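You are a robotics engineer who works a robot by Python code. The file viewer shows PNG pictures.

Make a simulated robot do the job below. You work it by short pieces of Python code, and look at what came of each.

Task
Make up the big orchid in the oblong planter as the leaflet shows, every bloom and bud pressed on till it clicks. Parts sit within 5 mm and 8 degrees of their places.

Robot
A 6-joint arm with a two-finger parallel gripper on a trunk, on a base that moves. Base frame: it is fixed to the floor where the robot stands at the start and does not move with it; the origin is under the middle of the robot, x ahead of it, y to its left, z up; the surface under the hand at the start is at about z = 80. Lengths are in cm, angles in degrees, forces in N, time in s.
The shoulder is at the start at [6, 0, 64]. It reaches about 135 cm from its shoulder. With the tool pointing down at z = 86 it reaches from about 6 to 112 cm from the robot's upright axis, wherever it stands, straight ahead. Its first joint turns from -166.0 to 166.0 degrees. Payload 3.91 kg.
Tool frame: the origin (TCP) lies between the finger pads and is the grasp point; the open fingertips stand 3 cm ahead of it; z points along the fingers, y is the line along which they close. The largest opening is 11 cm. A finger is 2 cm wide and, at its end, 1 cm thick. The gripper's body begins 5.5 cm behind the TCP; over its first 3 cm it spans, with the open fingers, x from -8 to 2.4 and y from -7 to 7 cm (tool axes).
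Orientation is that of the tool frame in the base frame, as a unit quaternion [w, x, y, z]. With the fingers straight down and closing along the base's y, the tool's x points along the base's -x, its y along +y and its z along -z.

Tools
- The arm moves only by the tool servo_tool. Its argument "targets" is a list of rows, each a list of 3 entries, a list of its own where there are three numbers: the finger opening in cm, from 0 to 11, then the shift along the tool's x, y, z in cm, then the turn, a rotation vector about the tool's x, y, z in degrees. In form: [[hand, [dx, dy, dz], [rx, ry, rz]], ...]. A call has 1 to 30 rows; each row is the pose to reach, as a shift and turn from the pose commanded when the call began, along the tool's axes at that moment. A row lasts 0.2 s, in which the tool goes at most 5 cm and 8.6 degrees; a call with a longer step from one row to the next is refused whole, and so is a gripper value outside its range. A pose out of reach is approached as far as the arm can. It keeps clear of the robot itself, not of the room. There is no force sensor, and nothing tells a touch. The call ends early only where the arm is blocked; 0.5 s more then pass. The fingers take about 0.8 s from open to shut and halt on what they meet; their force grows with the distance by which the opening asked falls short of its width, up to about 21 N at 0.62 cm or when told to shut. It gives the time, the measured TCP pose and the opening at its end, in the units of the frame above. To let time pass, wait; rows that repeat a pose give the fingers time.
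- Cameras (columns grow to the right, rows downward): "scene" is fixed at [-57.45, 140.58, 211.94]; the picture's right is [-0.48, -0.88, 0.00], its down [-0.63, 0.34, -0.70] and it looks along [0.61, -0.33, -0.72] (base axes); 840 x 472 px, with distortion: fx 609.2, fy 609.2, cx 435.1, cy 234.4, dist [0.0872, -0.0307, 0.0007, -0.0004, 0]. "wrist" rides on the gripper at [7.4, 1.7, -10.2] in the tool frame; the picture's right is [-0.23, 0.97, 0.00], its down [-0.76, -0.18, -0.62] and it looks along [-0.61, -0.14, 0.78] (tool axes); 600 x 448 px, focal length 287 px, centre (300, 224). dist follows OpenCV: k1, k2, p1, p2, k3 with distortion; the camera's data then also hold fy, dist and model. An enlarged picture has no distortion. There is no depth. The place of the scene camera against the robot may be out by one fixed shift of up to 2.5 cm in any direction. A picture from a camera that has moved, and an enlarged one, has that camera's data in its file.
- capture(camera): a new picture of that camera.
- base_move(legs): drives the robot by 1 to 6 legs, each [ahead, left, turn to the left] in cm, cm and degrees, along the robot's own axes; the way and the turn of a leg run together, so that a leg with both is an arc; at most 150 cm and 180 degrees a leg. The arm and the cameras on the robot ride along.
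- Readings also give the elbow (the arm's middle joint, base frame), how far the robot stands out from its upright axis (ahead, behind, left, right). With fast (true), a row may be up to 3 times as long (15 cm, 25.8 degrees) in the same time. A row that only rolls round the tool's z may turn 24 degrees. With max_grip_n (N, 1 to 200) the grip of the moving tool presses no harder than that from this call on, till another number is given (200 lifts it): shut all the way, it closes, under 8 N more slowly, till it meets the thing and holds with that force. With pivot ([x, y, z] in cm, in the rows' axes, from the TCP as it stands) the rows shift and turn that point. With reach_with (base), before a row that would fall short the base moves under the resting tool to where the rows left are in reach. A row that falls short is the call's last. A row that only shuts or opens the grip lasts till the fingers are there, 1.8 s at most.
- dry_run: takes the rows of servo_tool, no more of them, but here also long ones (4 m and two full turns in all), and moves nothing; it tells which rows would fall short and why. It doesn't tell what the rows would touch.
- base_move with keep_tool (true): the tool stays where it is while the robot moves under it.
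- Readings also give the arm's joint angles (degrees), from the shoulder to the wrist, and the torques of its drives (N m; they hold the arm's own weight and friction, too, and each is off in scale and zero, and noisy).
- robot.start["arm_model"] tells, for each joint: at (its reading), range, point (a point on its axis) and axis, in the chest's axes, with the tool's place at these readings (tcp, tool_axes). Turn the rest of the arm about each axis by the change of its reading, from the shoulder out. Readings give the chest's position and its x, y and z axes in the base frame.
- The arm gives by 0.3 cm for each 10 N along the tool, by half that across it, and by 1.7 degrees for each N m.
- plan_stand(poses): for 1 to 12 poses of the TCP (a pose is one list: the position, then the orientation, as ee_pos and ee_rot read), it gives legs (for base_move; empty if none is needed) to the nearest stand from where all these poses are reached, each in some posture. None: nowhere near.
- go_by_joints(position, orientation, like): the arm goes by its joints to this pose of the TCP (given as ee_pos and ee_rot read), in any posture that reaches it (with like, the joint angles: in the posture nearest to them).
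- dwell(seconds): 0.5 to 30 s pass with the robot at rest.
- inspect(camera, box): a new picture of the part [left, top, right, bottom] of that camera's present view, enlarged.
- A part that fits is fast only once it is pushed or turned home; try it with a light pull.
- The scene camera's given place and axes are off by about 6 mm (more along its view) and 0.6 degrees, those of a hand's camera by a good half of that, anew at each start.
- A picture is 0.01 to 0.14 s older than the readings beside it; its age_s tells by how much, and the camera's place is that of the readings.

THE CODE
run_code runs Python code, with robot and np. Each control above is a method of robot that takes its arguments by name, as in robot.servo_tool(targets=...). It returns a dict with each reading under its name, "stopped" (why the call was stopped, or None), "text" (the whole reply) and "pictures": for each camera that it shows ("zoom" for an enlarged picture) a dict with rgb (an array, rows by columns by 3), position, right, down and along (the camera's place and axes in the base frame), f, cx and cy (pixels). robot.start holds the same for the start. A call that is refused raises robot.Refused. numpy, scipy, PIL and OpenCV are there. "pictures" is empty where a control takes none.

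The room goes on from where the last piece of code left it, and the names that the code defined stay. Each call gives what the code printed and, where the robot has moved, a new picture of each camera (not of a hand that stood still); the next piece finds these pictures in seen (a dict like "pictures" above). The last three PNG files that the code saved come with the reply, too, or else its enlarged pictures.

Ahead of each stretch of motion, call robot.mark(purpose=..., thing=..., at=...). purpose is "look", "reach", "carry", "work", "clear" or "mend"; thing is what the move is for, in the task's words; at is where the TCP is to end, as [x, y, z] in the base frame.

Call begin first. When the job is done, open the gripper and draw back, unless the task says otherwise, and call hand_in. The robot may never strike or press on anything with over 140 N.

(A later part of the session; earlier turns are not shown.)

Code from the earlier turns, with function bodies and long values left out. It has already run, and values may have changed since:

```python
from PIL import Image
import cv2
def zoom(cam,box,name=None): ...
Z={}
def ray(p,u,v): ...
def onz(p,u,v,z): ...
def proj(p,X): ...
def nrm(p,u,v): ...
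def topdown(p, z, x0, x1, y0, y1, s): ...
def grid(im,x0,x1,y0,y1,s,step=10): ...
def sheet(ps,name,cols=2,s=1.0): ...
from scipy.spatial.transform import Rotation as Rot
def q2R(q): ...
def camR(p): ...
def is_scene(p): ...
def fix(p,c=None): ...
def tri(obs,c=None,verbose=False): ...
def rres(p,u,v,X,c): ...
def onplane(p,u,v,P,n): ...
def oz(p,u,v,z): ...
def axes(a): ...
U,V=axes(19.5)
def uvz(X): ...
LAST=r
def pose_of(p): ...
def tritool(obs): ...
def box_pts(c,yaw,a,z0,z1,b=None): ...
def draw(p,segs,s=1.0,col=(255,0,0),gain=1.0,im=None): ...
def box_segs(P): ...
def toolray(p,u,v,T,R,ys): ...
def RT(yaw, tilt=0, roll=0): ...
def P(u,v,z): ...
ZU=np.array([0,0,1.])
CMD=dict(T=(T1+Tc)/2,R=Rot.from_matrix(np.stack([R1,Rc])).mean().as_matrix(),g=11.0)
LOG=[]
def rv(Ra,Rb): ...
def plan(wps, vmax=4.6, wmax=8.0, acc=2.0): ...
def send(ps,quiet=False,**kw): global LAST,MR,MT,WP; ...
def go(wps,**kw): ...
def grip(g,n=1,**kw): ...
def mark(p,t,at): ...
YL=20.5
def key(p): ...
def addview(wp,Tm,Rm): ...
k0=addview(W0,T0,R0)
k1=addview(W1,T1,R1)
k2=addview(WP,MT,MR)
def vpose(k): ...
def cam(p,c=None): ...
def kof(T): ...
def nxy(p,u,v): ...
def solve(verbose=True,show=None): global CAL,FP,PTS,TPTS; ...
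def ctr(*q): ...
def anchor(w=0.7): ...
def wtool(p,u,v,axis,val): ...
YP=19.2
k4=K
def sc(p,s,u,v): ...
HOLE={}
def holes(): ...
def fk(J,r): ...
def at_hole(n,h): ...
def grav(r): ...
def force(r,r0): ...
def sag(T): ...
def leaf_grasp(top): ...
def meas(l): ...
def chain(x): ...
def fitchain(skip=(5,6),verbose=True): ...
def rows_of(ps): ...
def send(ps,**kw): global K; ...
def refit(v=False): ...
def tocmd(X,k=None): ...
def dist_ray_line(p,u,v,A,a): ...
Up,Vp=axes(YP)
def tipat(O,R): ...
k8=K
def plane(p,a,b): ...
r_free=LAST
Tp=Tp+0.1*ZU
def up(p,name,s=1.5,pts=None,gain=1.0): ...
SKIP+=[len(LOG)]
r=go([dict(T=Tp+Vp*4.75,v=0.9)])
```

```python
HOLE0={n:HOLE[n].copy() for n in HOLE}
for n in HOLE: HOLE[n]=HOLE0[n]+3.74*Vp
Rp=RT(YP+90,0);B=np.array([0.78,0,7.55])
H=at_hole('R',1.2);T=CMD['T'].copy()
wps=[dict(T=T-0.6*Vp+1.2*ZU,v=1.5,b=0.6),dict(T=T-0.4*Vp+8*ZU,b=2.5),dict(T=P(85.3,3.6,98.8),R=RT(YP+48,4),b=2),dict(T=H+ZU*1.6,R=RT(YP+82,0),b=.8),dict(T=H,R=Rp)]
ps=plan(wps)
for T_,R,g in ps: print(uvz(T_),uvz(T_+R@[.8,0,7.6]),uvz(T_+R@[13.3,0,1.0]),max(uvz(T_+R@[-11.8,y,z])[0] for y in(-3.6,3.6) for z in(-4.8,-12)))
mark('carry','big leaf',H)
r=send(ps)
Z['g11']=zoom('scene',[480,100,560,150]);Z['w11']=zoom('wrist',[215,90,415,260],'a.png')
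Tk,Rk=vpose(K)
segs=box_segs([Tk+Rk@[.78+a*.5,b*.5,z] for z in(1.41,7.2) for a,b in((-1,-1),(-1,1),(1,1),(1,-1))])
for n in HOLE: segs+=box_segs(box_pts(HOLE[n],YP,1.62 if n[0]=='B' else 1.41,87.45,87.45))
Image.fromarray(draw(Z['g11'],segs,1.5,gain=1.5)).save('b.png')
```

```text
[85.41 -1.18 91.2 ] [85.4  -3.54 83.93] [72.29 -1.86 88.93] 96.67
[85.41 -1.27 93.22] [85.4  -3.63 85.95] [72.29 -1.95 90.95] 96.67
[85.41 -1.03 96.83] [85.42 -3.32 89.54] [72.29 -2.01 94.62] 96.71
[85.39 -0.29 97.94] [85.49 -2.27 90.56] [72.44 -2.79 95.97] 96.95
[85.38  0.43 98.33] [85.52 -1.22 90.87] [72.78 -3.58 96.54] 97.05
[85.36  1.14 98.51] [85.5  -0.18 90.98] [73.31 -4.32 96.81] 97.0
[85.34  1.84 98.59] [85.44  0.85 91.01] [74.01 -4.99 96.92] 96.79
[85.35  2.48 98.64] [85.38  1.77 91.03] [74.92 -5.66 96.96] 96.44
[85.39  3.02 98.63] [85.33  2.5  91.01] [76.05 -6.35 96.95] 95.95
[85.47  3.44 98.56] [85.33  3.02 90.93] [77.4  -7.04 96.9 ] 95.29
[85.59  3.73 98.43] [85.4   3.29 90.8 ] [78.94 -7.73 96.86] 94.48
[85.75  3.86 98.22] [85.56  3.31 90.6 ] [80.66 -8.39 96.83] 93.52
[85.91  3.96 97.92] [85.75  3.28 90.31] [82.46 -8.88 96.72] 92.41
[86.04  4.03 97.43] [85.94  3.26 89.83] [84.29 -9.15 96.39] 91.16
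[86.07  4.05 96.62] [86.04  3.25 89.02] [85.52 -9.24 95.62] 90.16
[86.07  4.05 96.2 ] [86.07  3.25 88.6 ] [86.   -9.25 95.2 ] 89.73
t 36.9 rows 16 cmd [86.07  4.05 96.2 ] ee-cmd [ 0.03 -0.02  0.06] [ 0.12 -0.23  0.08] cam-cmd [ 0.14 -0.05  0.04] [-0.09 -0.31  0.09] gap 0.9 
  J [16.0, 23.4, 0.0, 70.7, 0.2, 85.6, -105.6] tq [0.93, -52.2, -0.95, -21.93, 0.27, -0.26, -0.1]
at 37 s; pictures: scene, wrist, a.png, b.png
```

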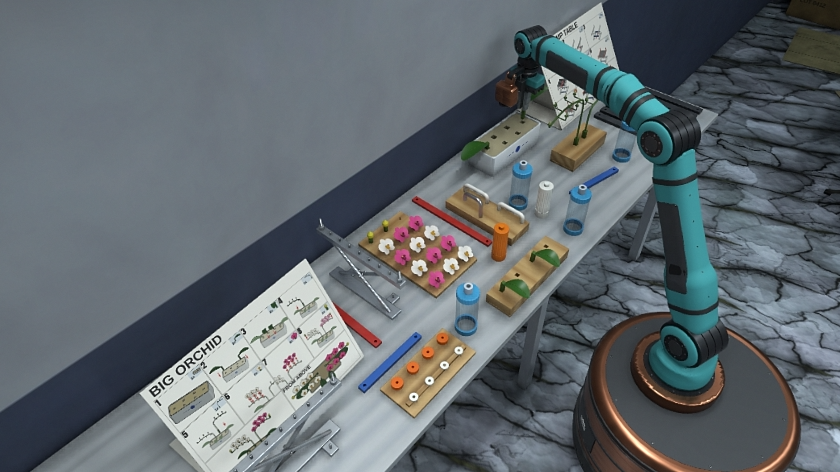

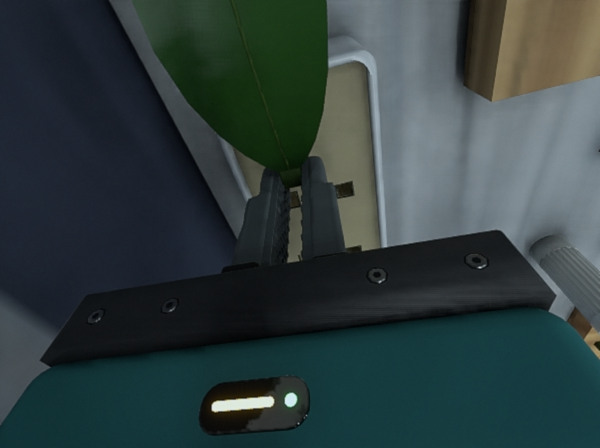

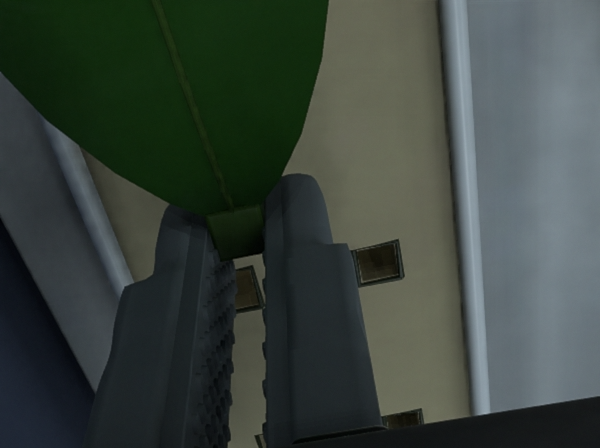

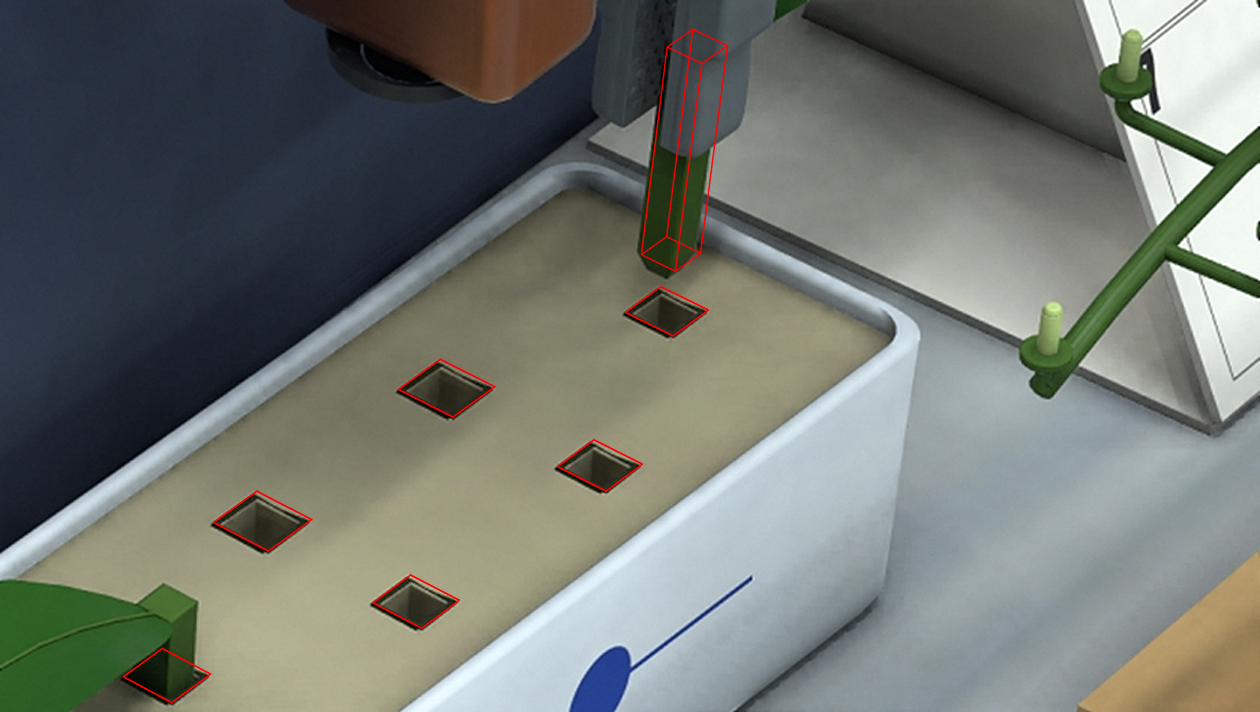

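```python
for n in HOLE: HOLE[n]=HOLE0[n]+3.78*Vp
r_free=LAST;B=np.array([0.69,0,7.55]);off=-0.05*U
mark('carry','big leaf',at_hole('R',-4.0))
r=go([dict(T=at_hole('R',0.5)+off,v=0.8,b=0.2),dict(T=at_hole('R',-0.6)+off,v=0.6),dict(T=at_hole('R',-3.7)+off,v=1.3),dict(T=at_hole('R',-4.3)+off,v=0.5)])
SKIP+=[len(LOG)-1];print(force(r,r_free))
Z['g12']=zoom('scene',[480,85,580,150],'a.png')
```

```text
t 38.6 rows 7 cmd [86.02  4.   90.7 ] ee-cmd [ 0.08 -0.01  0.27] [ 0.19 -0.13  0.08] cam-cmd [ 0.04 -0.05  0.38] [ 0.12 -0.22  0.14] gap 0.9 
  J [16.0, 23.5, 0.0, 76.0, 0.3, 80.1, -105.6] tq [1.01, -45.69, -1.05, -17.46, -0.05, -0.16, -0.17]
(array([0.2, 0. , 7.9]), array([ 0.1,  6.5, -0.1,  4.4, -0.3,  0.1, -0.1]))
at 39 s; pictures: scene, wrist, a.png
```

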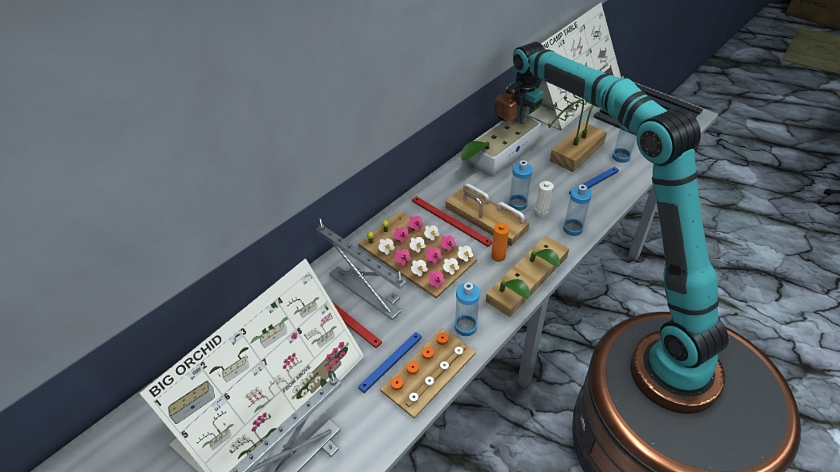

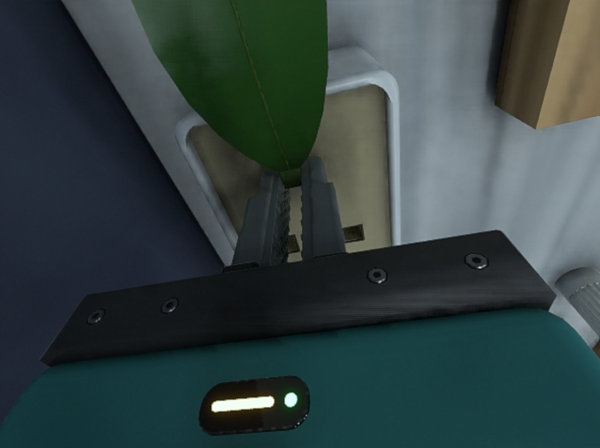

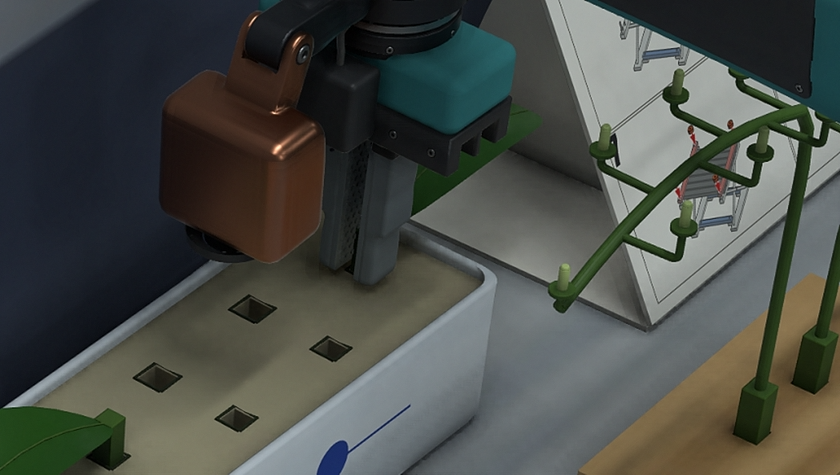

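```python
k12=K
def tbox(k,x,y,z):
    T,R=vpose(k);return box_segs([T+R@[a,b,c] for c in z for a,b in((x[0],y[0]),(x[0],y[1]),(x[1],y[1]),(x[1],y[0]))])
def ring(c,R,r,n=16): 
    Pn=[c+R@[r*np.cos(a),r*np.sin(a),0] for a in np.linspace(0,2*np.pi,n+1)];return list(zip(Pn[:-1],Pn[1:]))
def gp(k):
    T,R=vpose(k);return tbox(k,(-11.6,-7.3),(-3.7,3.7),(-5.7,-12))+ring(T+R@[-9.4,-1.5,-4.6],R,2.0)
sheet([draw(Z['g12'],gp(k12),gain=1.4),draw(Z['g1'],gp(k1),gain=1.4),draw(Z['g0'],gp(k0),gain=1.4),draw(Z['g4'],gp(k4),gain=1.4)],'a.png')
```

```text
at 39 s; pictures: a.png
```

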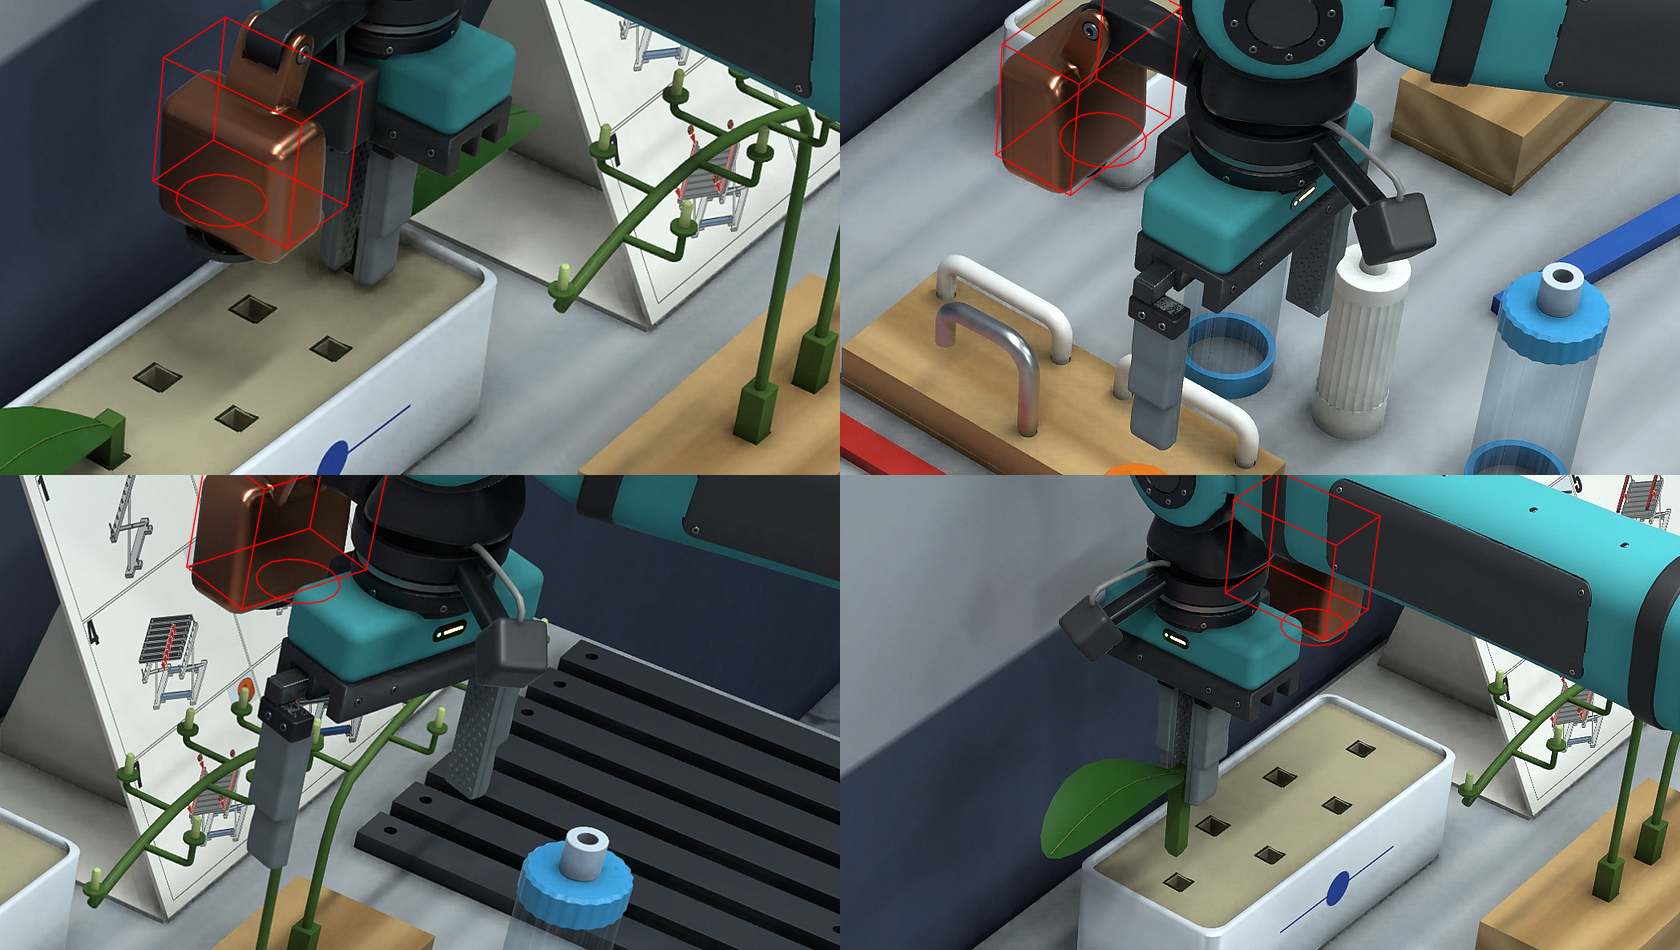

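```python
def tt(L): return tritool([(p,u,v,*vpose(k)) for p,u,v,k in L])
print('screw',tt([(Z['g12'],303,56,k12),(Z['g1'],251,31,k1),(Z['g2'],280,58,k2),sc(Z['g8'],1.4,469,43)+(k8,)]))
print('+y outer bottom',tt([(Z['g12'],270,262,k12),(Z['g1'],165,170,k1),(Z['g0'],196,116,k0)]))
print('+y inner bottom',tt([(Z['g12'],319,228,k12),(Z['g1'],217,191,k1),(Z['g0'],238,136,k0)]))
print('+y outer top',tt([(Z['g12'],277,152,k12),(Z['g1'],165,68,k1)]))
print('+y inner top',tt([(Z['g12'],321,122,k12),(Z['g1'],213,85,k1)]))
T,R=vpose(k12);print('lens',toolray(Z['g12'],226,240,T,R,[-2.5,-2,-1.5,-1,0]));T,R=vpose(k1);print(toolray(Z['g1'],262,168,T,R,[-1,-.5,0,0.5,1]))
```

```text
screw (array([ -8.52,   1.37, -12.85]), [0.03, 0.05, 0.01, 0.03])
+y outer bottom (array([-11.49,   2.92,  -4.35]), [0.14, 0.09, 0.12])
+y inner bottom (array([-8.39,  3.05, -4.83]), [0.09, 0.1, 0.12])
+y outer top (array([-11.86,   2.92, -10.2 ]), [0.14, 0.14])
+y inner top (array([ -9.13,   3.07, -10.59]), [0.01, 0.01])
lens [[-7.2, -2.5, -0.9], [-8.0, -2.0, -1.5], [-8.7, -1.5, -2.1], [-9.4, -1.0, -2.7], [-10.9, 0.0, -4.0]]
[[-8.9, -1.0, -3.4], [-8.6, -0.5, -3.9], [-8.3, 0.0, -4.4], [-7.9, 0.5, -4.9], [-7.6, 1.0, -5.4]]
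at 39 s; pictures: none, as the robot has not moved
```

```python
Rl=RT(YL,8)
def leaf_grasp(top): return top+Rl@np.array([-0.70,0,1.65-3])
G=leaf_grasp(PTS['lf4']);T=CMD['T'].copy()
mark('clear','big leaf',T+4*ZU)
send([(T+0.35*ZU,CMD['R'],2.6)],quiet=True);SKIP+=[len(LOG)-1]
mark('reach','small leaf',G)
r=go([dict(T=T+5*ZU,b=2),dict(T=P(82,22,104),R=RT(YP+75),b=7),dict(T=G+ZU*14+U*1-V*1,R=Rl,b=6),dict(T=G+3.0*ZU)])
Z['w13']=zoom('wrist',[240,115,360,205],'a.png')
Z['g13']=zoom('scene',[450,90,590,175],'b.png')
```

```text
t 45.0 rows 21 cmd [48.57 63.34 91.36] ee-cmd [ 0.12  0.06 -0.02] [ 0.13  0.1  -0.3 ] cam-cmd [0.2  0.03 0.07] [-0.1   0.22 -0.22] gap 2.61 
  J [-42.6, -4.4, 0.0, 111.4, -5.7, 67.1, 43.3] tq [0.4, -23.16, -0.97, -20.75, -0.14, -0.59, -0.07]
at 45 s; pictures: scene, wrist, a.png, b.png
```

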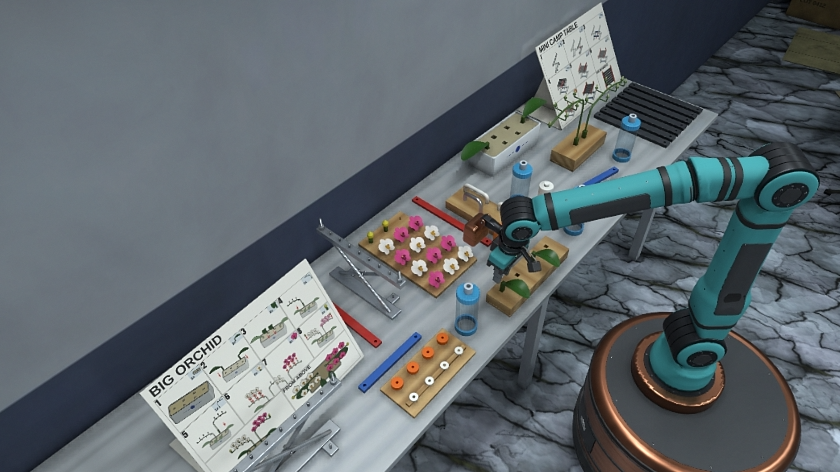

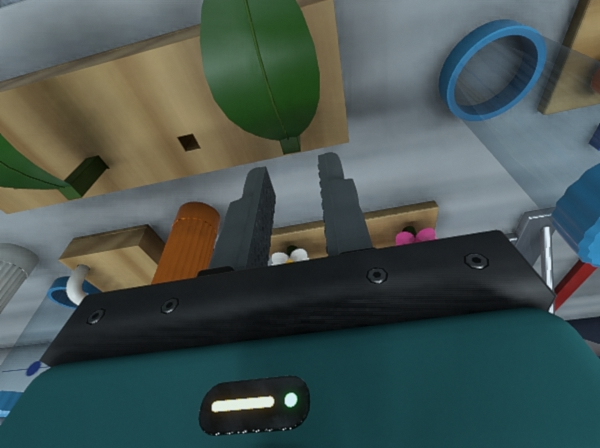

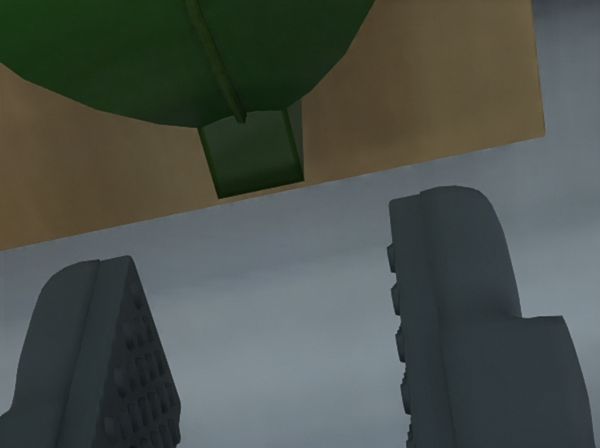

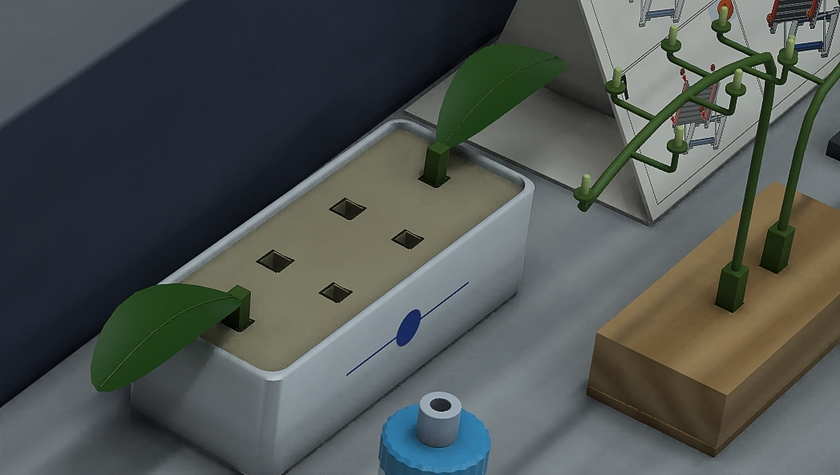

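```python
refit()
q=ctr((199,127),(286,107),(304,181),(219,199));X=oz(Z['w13'],*q,86.92);print(uvz(X),uvz(PTS['lf4']),uvz(tocmd(X)))
G=leaf_grasp(tocmd(X))
mark('reach','small leaf',G)
r=send(plan([dict(T=G,R=Rl,g=2.0,v=1.6)])+[(G,Rl,0)])
Z['w14']=zoom('wrist',[262,150,330,201],'a.png')
```

```text
refit [0.03 0.   0.01] [-0.01  0.    0.01]
[48.13 63.32 86.92] [48.06 63.33 86.92] [48.   63.28 86.9 ]
t 46.5 rows 4 cmd [48.5  63.29 88.34] ee-cmd [ 0.1  -0.15  0.12] [-0.27 -0.21 -0.05] cam-cmd [0.01 0.01 0.14] [-0.31 -0.09 -0.24] gap 0.91 
  J [-42.6, -4.1, 0.0, 114.3, -5.9, 63.5, 43.7] tq [1.23, -22.75, -0.37, -20.52, -0.13, -0.4, -0.13]
at 47 s; pictures: scene, wrist, a.png
```

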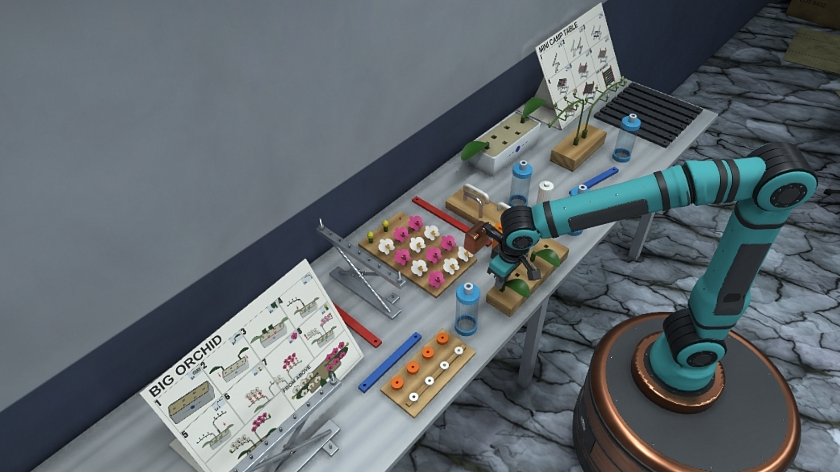

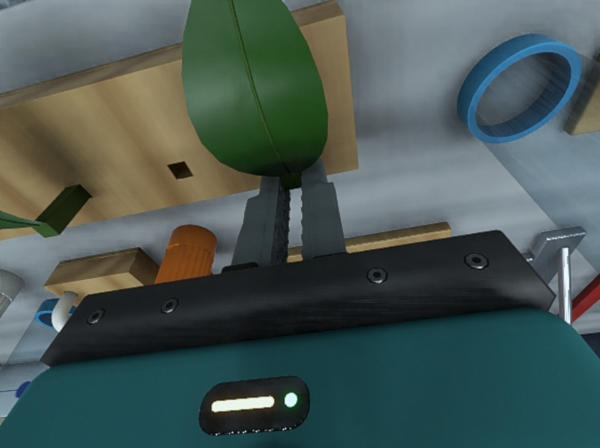

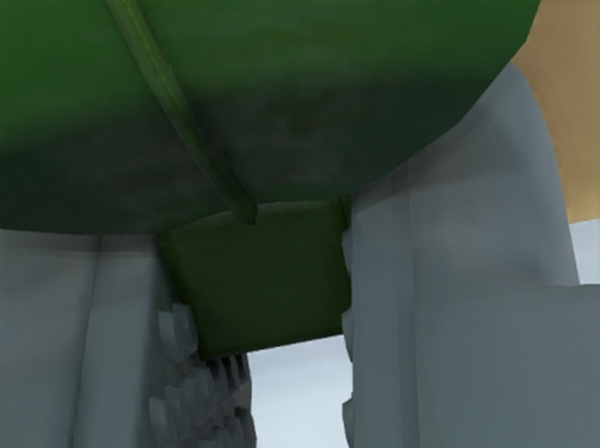

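```python
Tk,Rk=vpose(K);zt=(Rk.T@(X-Tk));print(zt,wtool(Z['w14'],199,361,2,zt[2]))
Rp=RT(YP,4.2);B=np.array([1.17,0,7.6]);H=at_hole('FL',1.2);G=CMD['T'].copy()
mark('carry','small leaf',H)
r=go([dict(T=G+4.2*ZU-0.25*U,v=2.2,b=1),dict(T=P(51,60,106.5),R=Rp,b=7),dict(T=P(76,29,107),b=8),dict(T=H+ZU*6,b=3),dict(T=H)])
def stalk_check(topx,topz,lean,box,name='b.png'):
    p=zoom('scene',box);Tk,Rk=vpose(K);Rs=Rot.from_euler('y',lean,degrees=True).as_matrix()
    segs=box_segs([Tk+Rk@(np.array([topx,0,topz])+Rs@[a*.5,b*.5,z]) for z in(0,5.8) for a,b in((-1,-1),(-1,1),(1,1),(1,-1))])
    for n in HOLE: segs+=box_segs(box_pts(HOLE[n],YP,1.62 if n[0]=='B' else 1.41,87.45,87.45))
    Image.fromarray(draw(p,segs,1.4,gain=1.5)).save(name);return p
Z['g15']=stalk_check(0.72,1.47,4.2,[475,112,535,152])
```

```text
[0.64198609 0.10141378 1.4748337 ] [ 0.17630191 -0.5040045   1.4748337 ]
t 51.7 rows 20 cmd [84.25 16.33 96.32] ee-cmd [0.18 0.09 0.03] [-0.24  0.09 -0.04] cam-cmd [0.11 0.18 0.17] [-0.25  0.17 -0.09] gap 0.9 
  J [7.8, 17.4, 0.0, 79.5, 0.7, 78.8, -7.7] tq [-0.01, -46.38, -0.93, -22.32, 0.07, -0.38, -0.09]
at 52 s; pictures: scene, wrist, b.png
```

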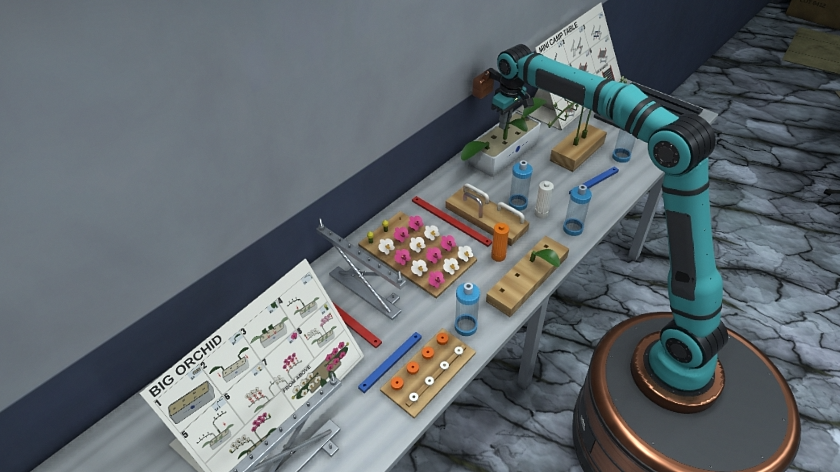

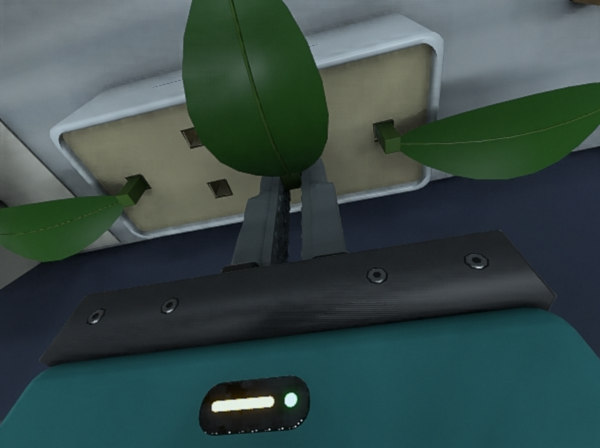

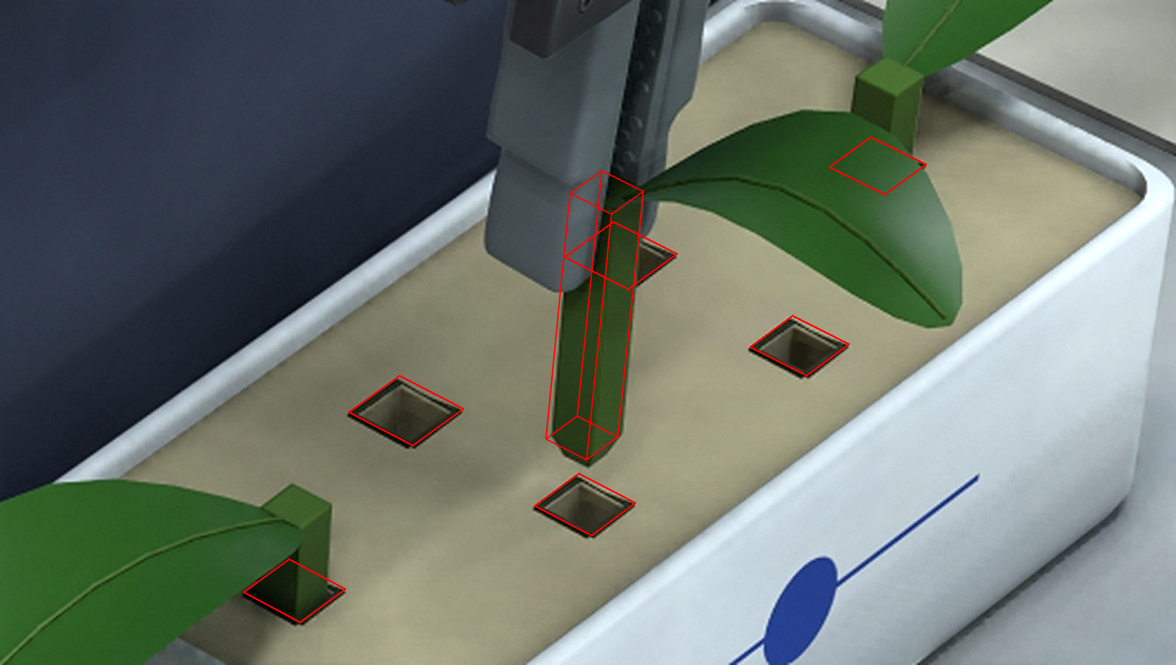

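```python
def insert_leaf(n,off):
    global r
    r_free=LAST
    mark('carry','small leaf',at_hole(n,-4.0))
    r=go([dict(T=at_hole(n,0.5)+off,v=0.8,b=0.2),dict(T=at_hole(n,-0.6)+off,v=0.6),dict(T=at_hole(n,-3.7)+off,v=1.3),dict(T=at_hole(n,-4.3)+off,v=0.5)])
    SKIP.append(len(LOG)-1);print(force(r,r_free))
insert_leaf('FL',-0.1*U-0.08*V)
Z['g16']=zoom('scene',[470,105,550,160],'a.png')
```

```text
t 53.3 rows 7 cmd [84.15 16.25 90.82] ee-cmd [-0.02  0.09  0.12] [-0.2  -0.14 -0.04] cam-cmd [0.03 0.09 0.32] [-0.31 -0.16 -0.09] gap 0.9 
  J [7.9, 17.5, 0.0, 84.8, 0.8, 73.0, -7.9] tq [1.2, -42.33, -0.81, -17.19, -0.09, 0.31, -0.16]
(array([4.6, 0.9, 6.6]), array([ 1.2,  4. ,  0.1,  5. , -0.2,  0.7, -0.1]))
at 53 s; pictures: scene, wrist, a.png
```

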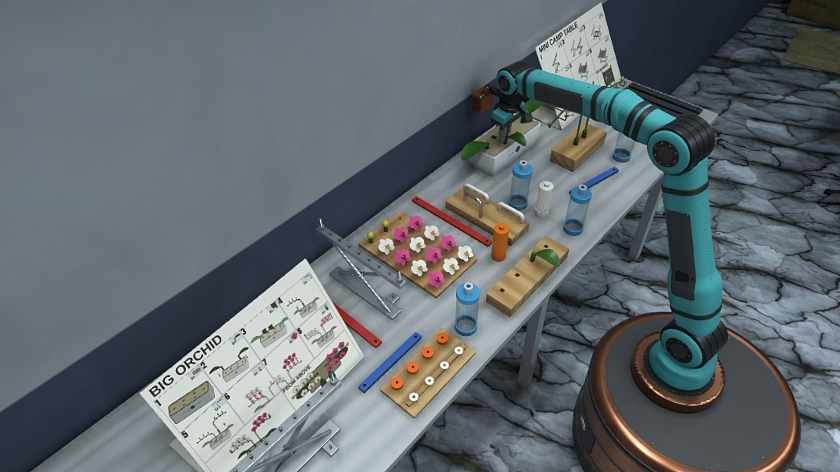

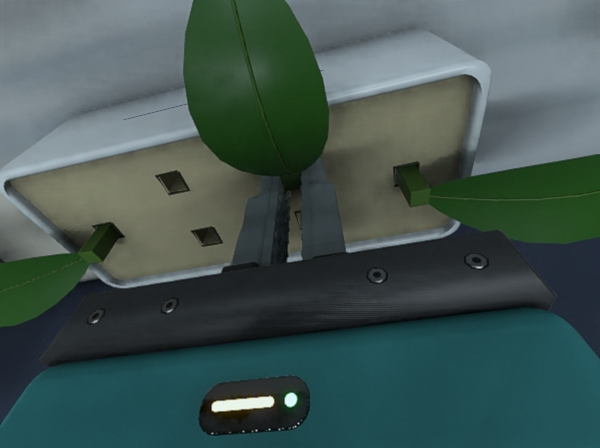

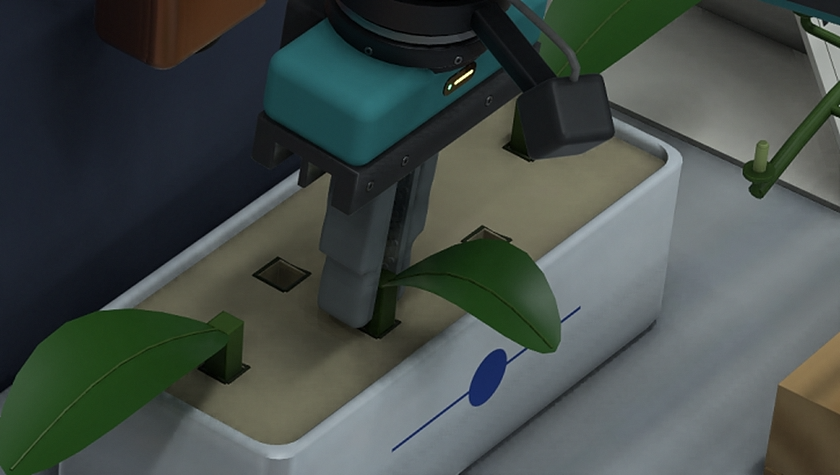

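```python
G=leaf_grasp(PTS['lf2']);T=CMD['T'].copy()
mark('clear','small leaf',T+4*ZU)
send([(T+0.3*ZU,CMD['R'],2.6)],quiet=True);SKIP+=[len(LOG)-1]
mark('reach','small leaf',G)
r=go([dict(T=T+5*ZU,b=2),dict(T=P(79,25,104),b=7),dict(T=G+ZU*14.5+U*1-V*1,R=Rl,b=6),dict(T=G+3.0*ZU)])
Z['w17']=zoom('wrist',[240,115,360,205],'a.png')
Z['g17']=zoom('scene',[475,190,575,280],'b.png')
```

```text
t 58.6 rows 16 cmd [48.88 49.37 91.34] ee-cmd [-0.08 -0.1  -0.01] [-0.19  0.04  0.08] cam-cmd [ 0.05  0.01 -0.02] [-0.19 -0.04  0.13] gap 2.6 
  J [-29.4, -12.4, 0.0, 118.9, -4.1, 66.4, 30.0] tq [1.04, -14.41, -0.31, -21.02, -0.11, -0.54, -0.14]
at 59 s; pictures: scene, wrist, a.png, b.png
```

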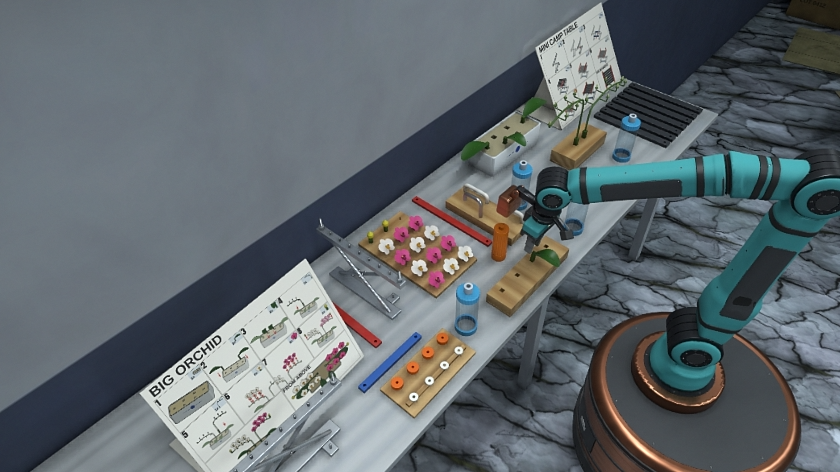

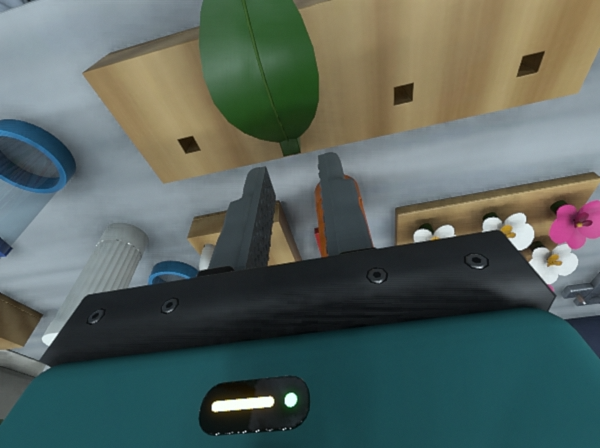

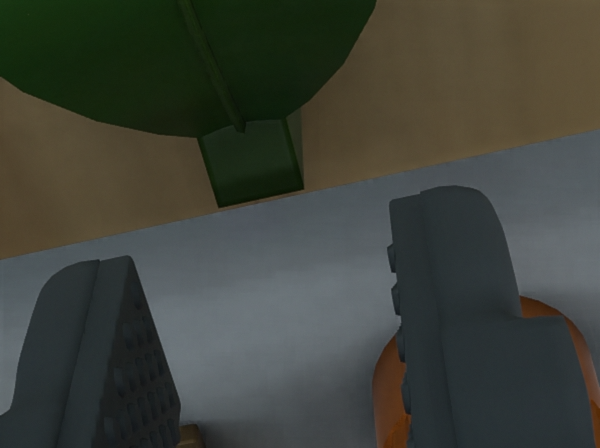

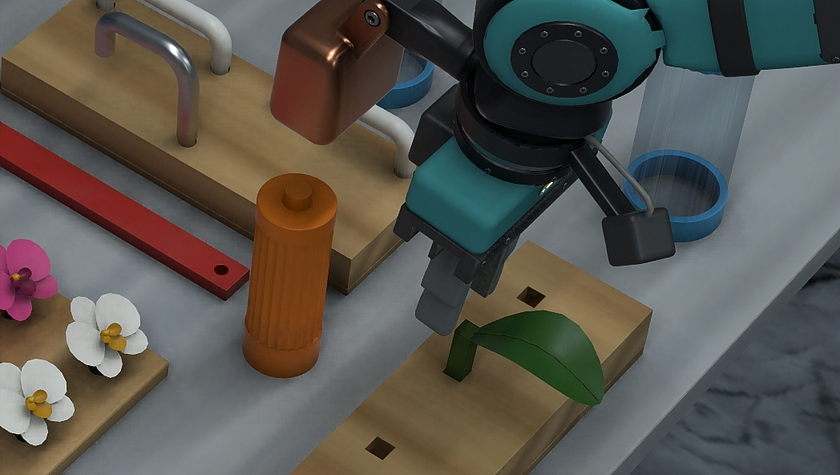

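```python
k17=K;Z['w17b']=zoom('wrist',[470,180,600,290]);up(Z['w17b'],'c.png',1.6,gain=1.2)
q=ctr((198,137),(285,116),(304,190),(219,208));X=oz(Z['w17'],*q,86.92);print(uvz(X),uvz(PTS['lf2']),uvz(tocmd(X)))
G=leaf_grasp(tocmd(X))
mark('reach','small leaf',G)
r=send(plan([dict(T=G,R=Rl,g=2.0,v=1.6)])+[(G,Rl,0)])
Z['w18']=zoom('wrist',[262,150,330,201],'a.png')
if 0.85<r['finger_gap']<1.0:
    Rp=RT(YP,4.2);B=np.array([1.17,0,7.6]);H=at_hole('FR',1.2)-0.07*U-0.05*V
    mark('carry','small leaf',H)
    r=go([dict(T=G+4.2*ZU-0.25*U,v=2.2,b=1),dict(T=P(51,47,106.5),R=Rp,b=7),dict(T=P(82,24,107),b=6),dict(T=H+ZU*6,b=3),dict(T=H)])
    Z['g19']=stalk_check(0.72,1.47,4.2,[485,105,545,145])
```

```text
[48.35 49.26 86.92] [48.37 49.36 86.91] [48.37 49.31 86.93]
t 60.1 rows 4 cmd [48.87 49.32 88.37] ee-cmd [ 0.01  0.02 -0.12] [-0.09  0.17  0.18] cam-cmd [ 0.05  0.04 -0.03] [-0.11  0.17  0.07] gap 0.91 
  J [-29.4, -11.6, 0.0, 121.5, -4.2, 63.2, 30.2] tq [0.77, -13.77, -1.06, -21.79, -0.11, -0.53, -0.14]
t 65.3 rows 20 cmd [84.14  9.26 96.32] ee-cmd [-0.11  0.16  0.  ] [-0.12  0.11 -0.04] cam-cmd [ 0.01  0.14 -0.03] [-0.2   0.14 -0.02] gap 0.9 
  J [13.0, 18.4, 0.0, 78.1, 1.1, 79.3, -12.9] tq [-0.22, -47.55, -0.41, -21.56, 0.13, -0.47, 0.03]
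at 65 s; pictures: scene, wrist, c.png, a.png, b.png
```

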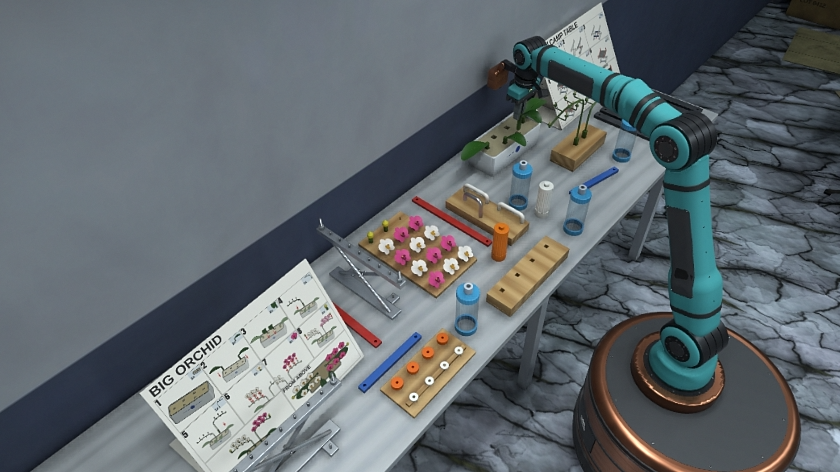

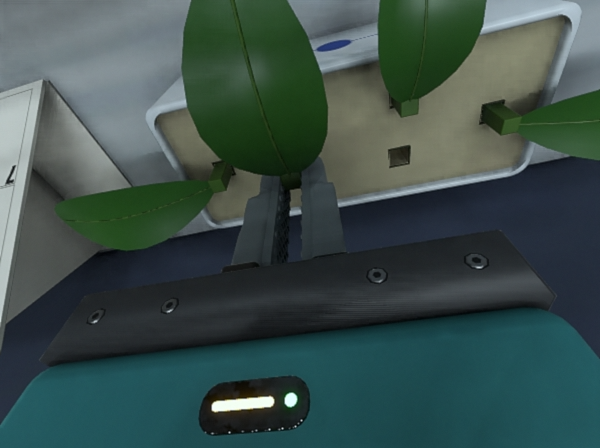

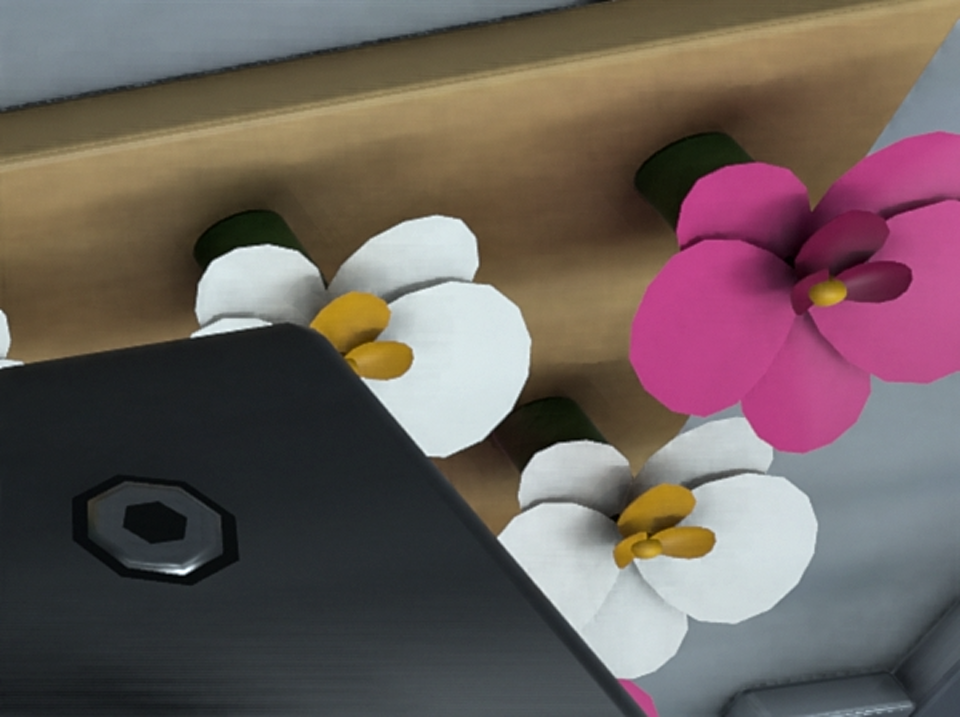

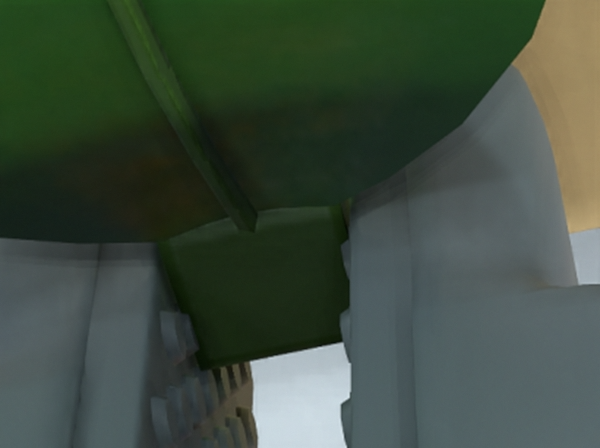

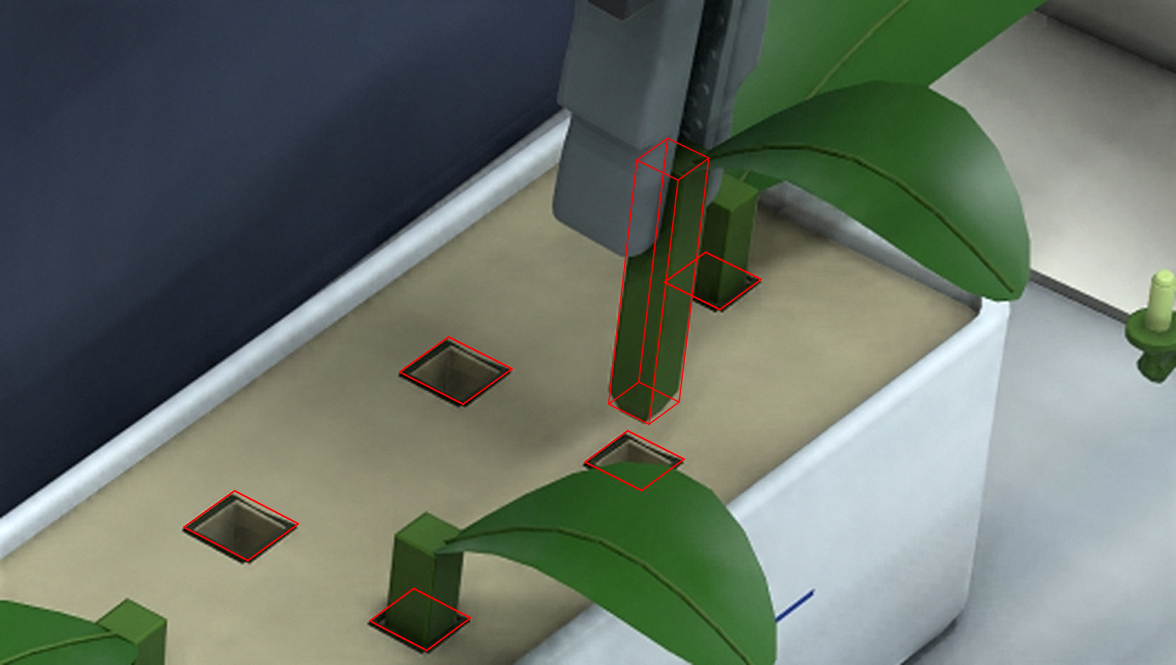

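```python
B=np.array([1.17,0,7.47])
insert_leaf('FR',-0.02*U-0.12*V)
Z['g20']=zoom('scene',[470,95,570,160],'a.png')
```

```text
t 67.1 rows 7 cmd [84.2   9.19 90.69] ee-cmd [-0.01  0.07  0.34] [-0.24  0.09 -0.15] cam-cmd [-0.02  0.16  0.3 ] [-0.32  0.01 -0.05] gap 0.9 
  J [13.0, 19.0, 0.0, 82.9, 1.2, 73.8, -13.1] tq [0.13, -41.57, -0.31, -18.23, -0.22, -0.33, -0.05]
(array([-2.7,  1. ,  7.1]), array([ 0.4,  6.4,  0.1,  3.2, -0.4,  0.1, -0.1]))
at 67 s; pictures: scene, wrist, a.png
```

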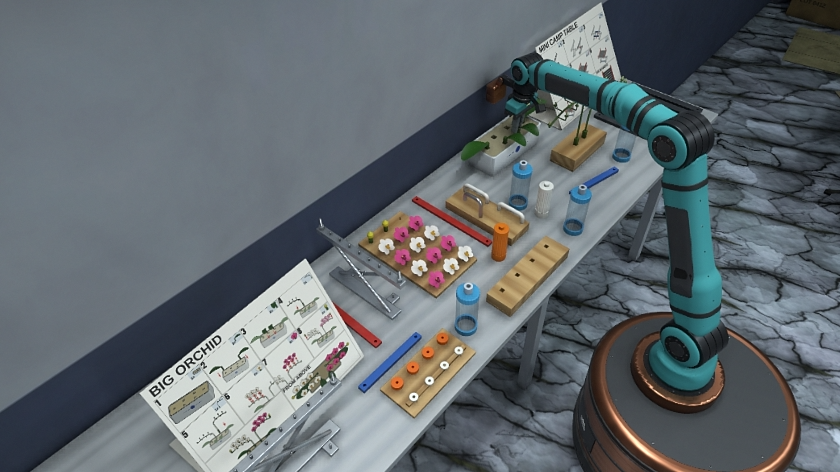

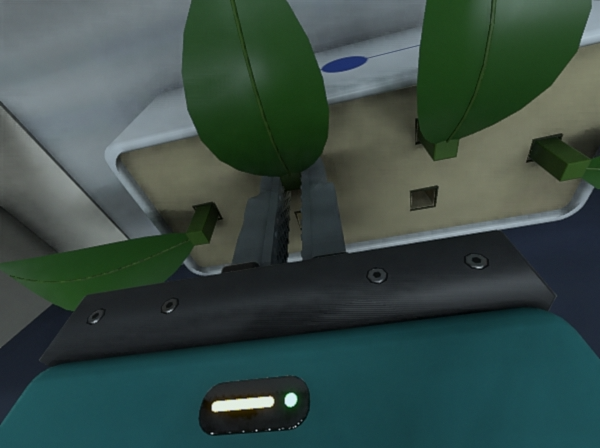

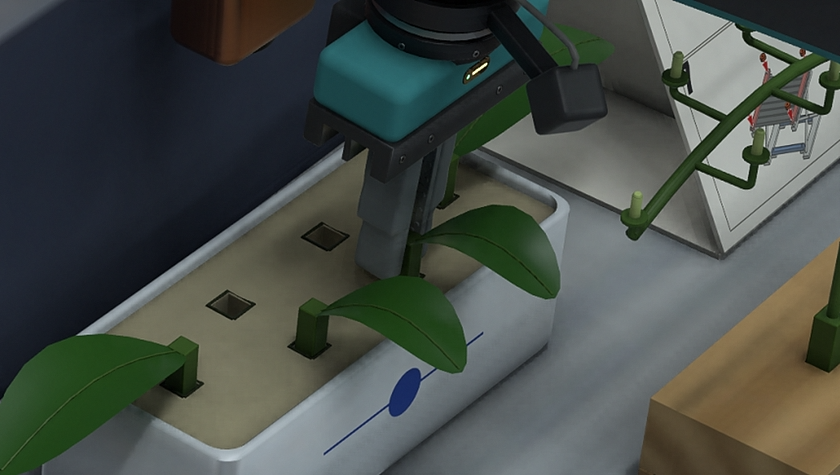

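```python
T=CMD['T'].copy()
mark('clear','small leaf',T+4*ZU)
send([(T+0.3*ZU,CMD['R'],2.4)],quiet=True);SKIP+=[len(LOG)-1]
Hs=P(67.4,-6.4,112.5)
mark('reach','short stem',Hs)
r=go([dict(T=T+5*ZU,b=2),dict(T=P(81,6,110),R=RT(YP-40,5),b=6),dict(T=Hs,R=RT(20-90,8))])
k21=K;W21=WP
Z['w21a']=zoom('wrist',[150,0,450,224]);up(Z['w21a'],'a.png',1.8,gain=1.2)
Z['g21']=zoom('scene',[530,72,650,151]);up(Z['g21'],'b.png',1.4)
```

```text
t 71.4 rows 15 cmd [ 67.4  -6.4 112.5] ee-cmd [ 0.08 -0.07  0.13] [ 0.04  0.27 -0.08] cam-cmd [ 0.26 -0.03 -0.05] [ 0.07  0.3  -0.13] gap 2.42 
  J [26.5, 9.5, 0.0, 73.3, -7.0, 93.5, 62.4] tq [-0.38, -37.06, -1.02, -20.94, -0.24, -0.42, -0.03]
at 71 s; pictures: scene, wrist, a.png, b.png
```

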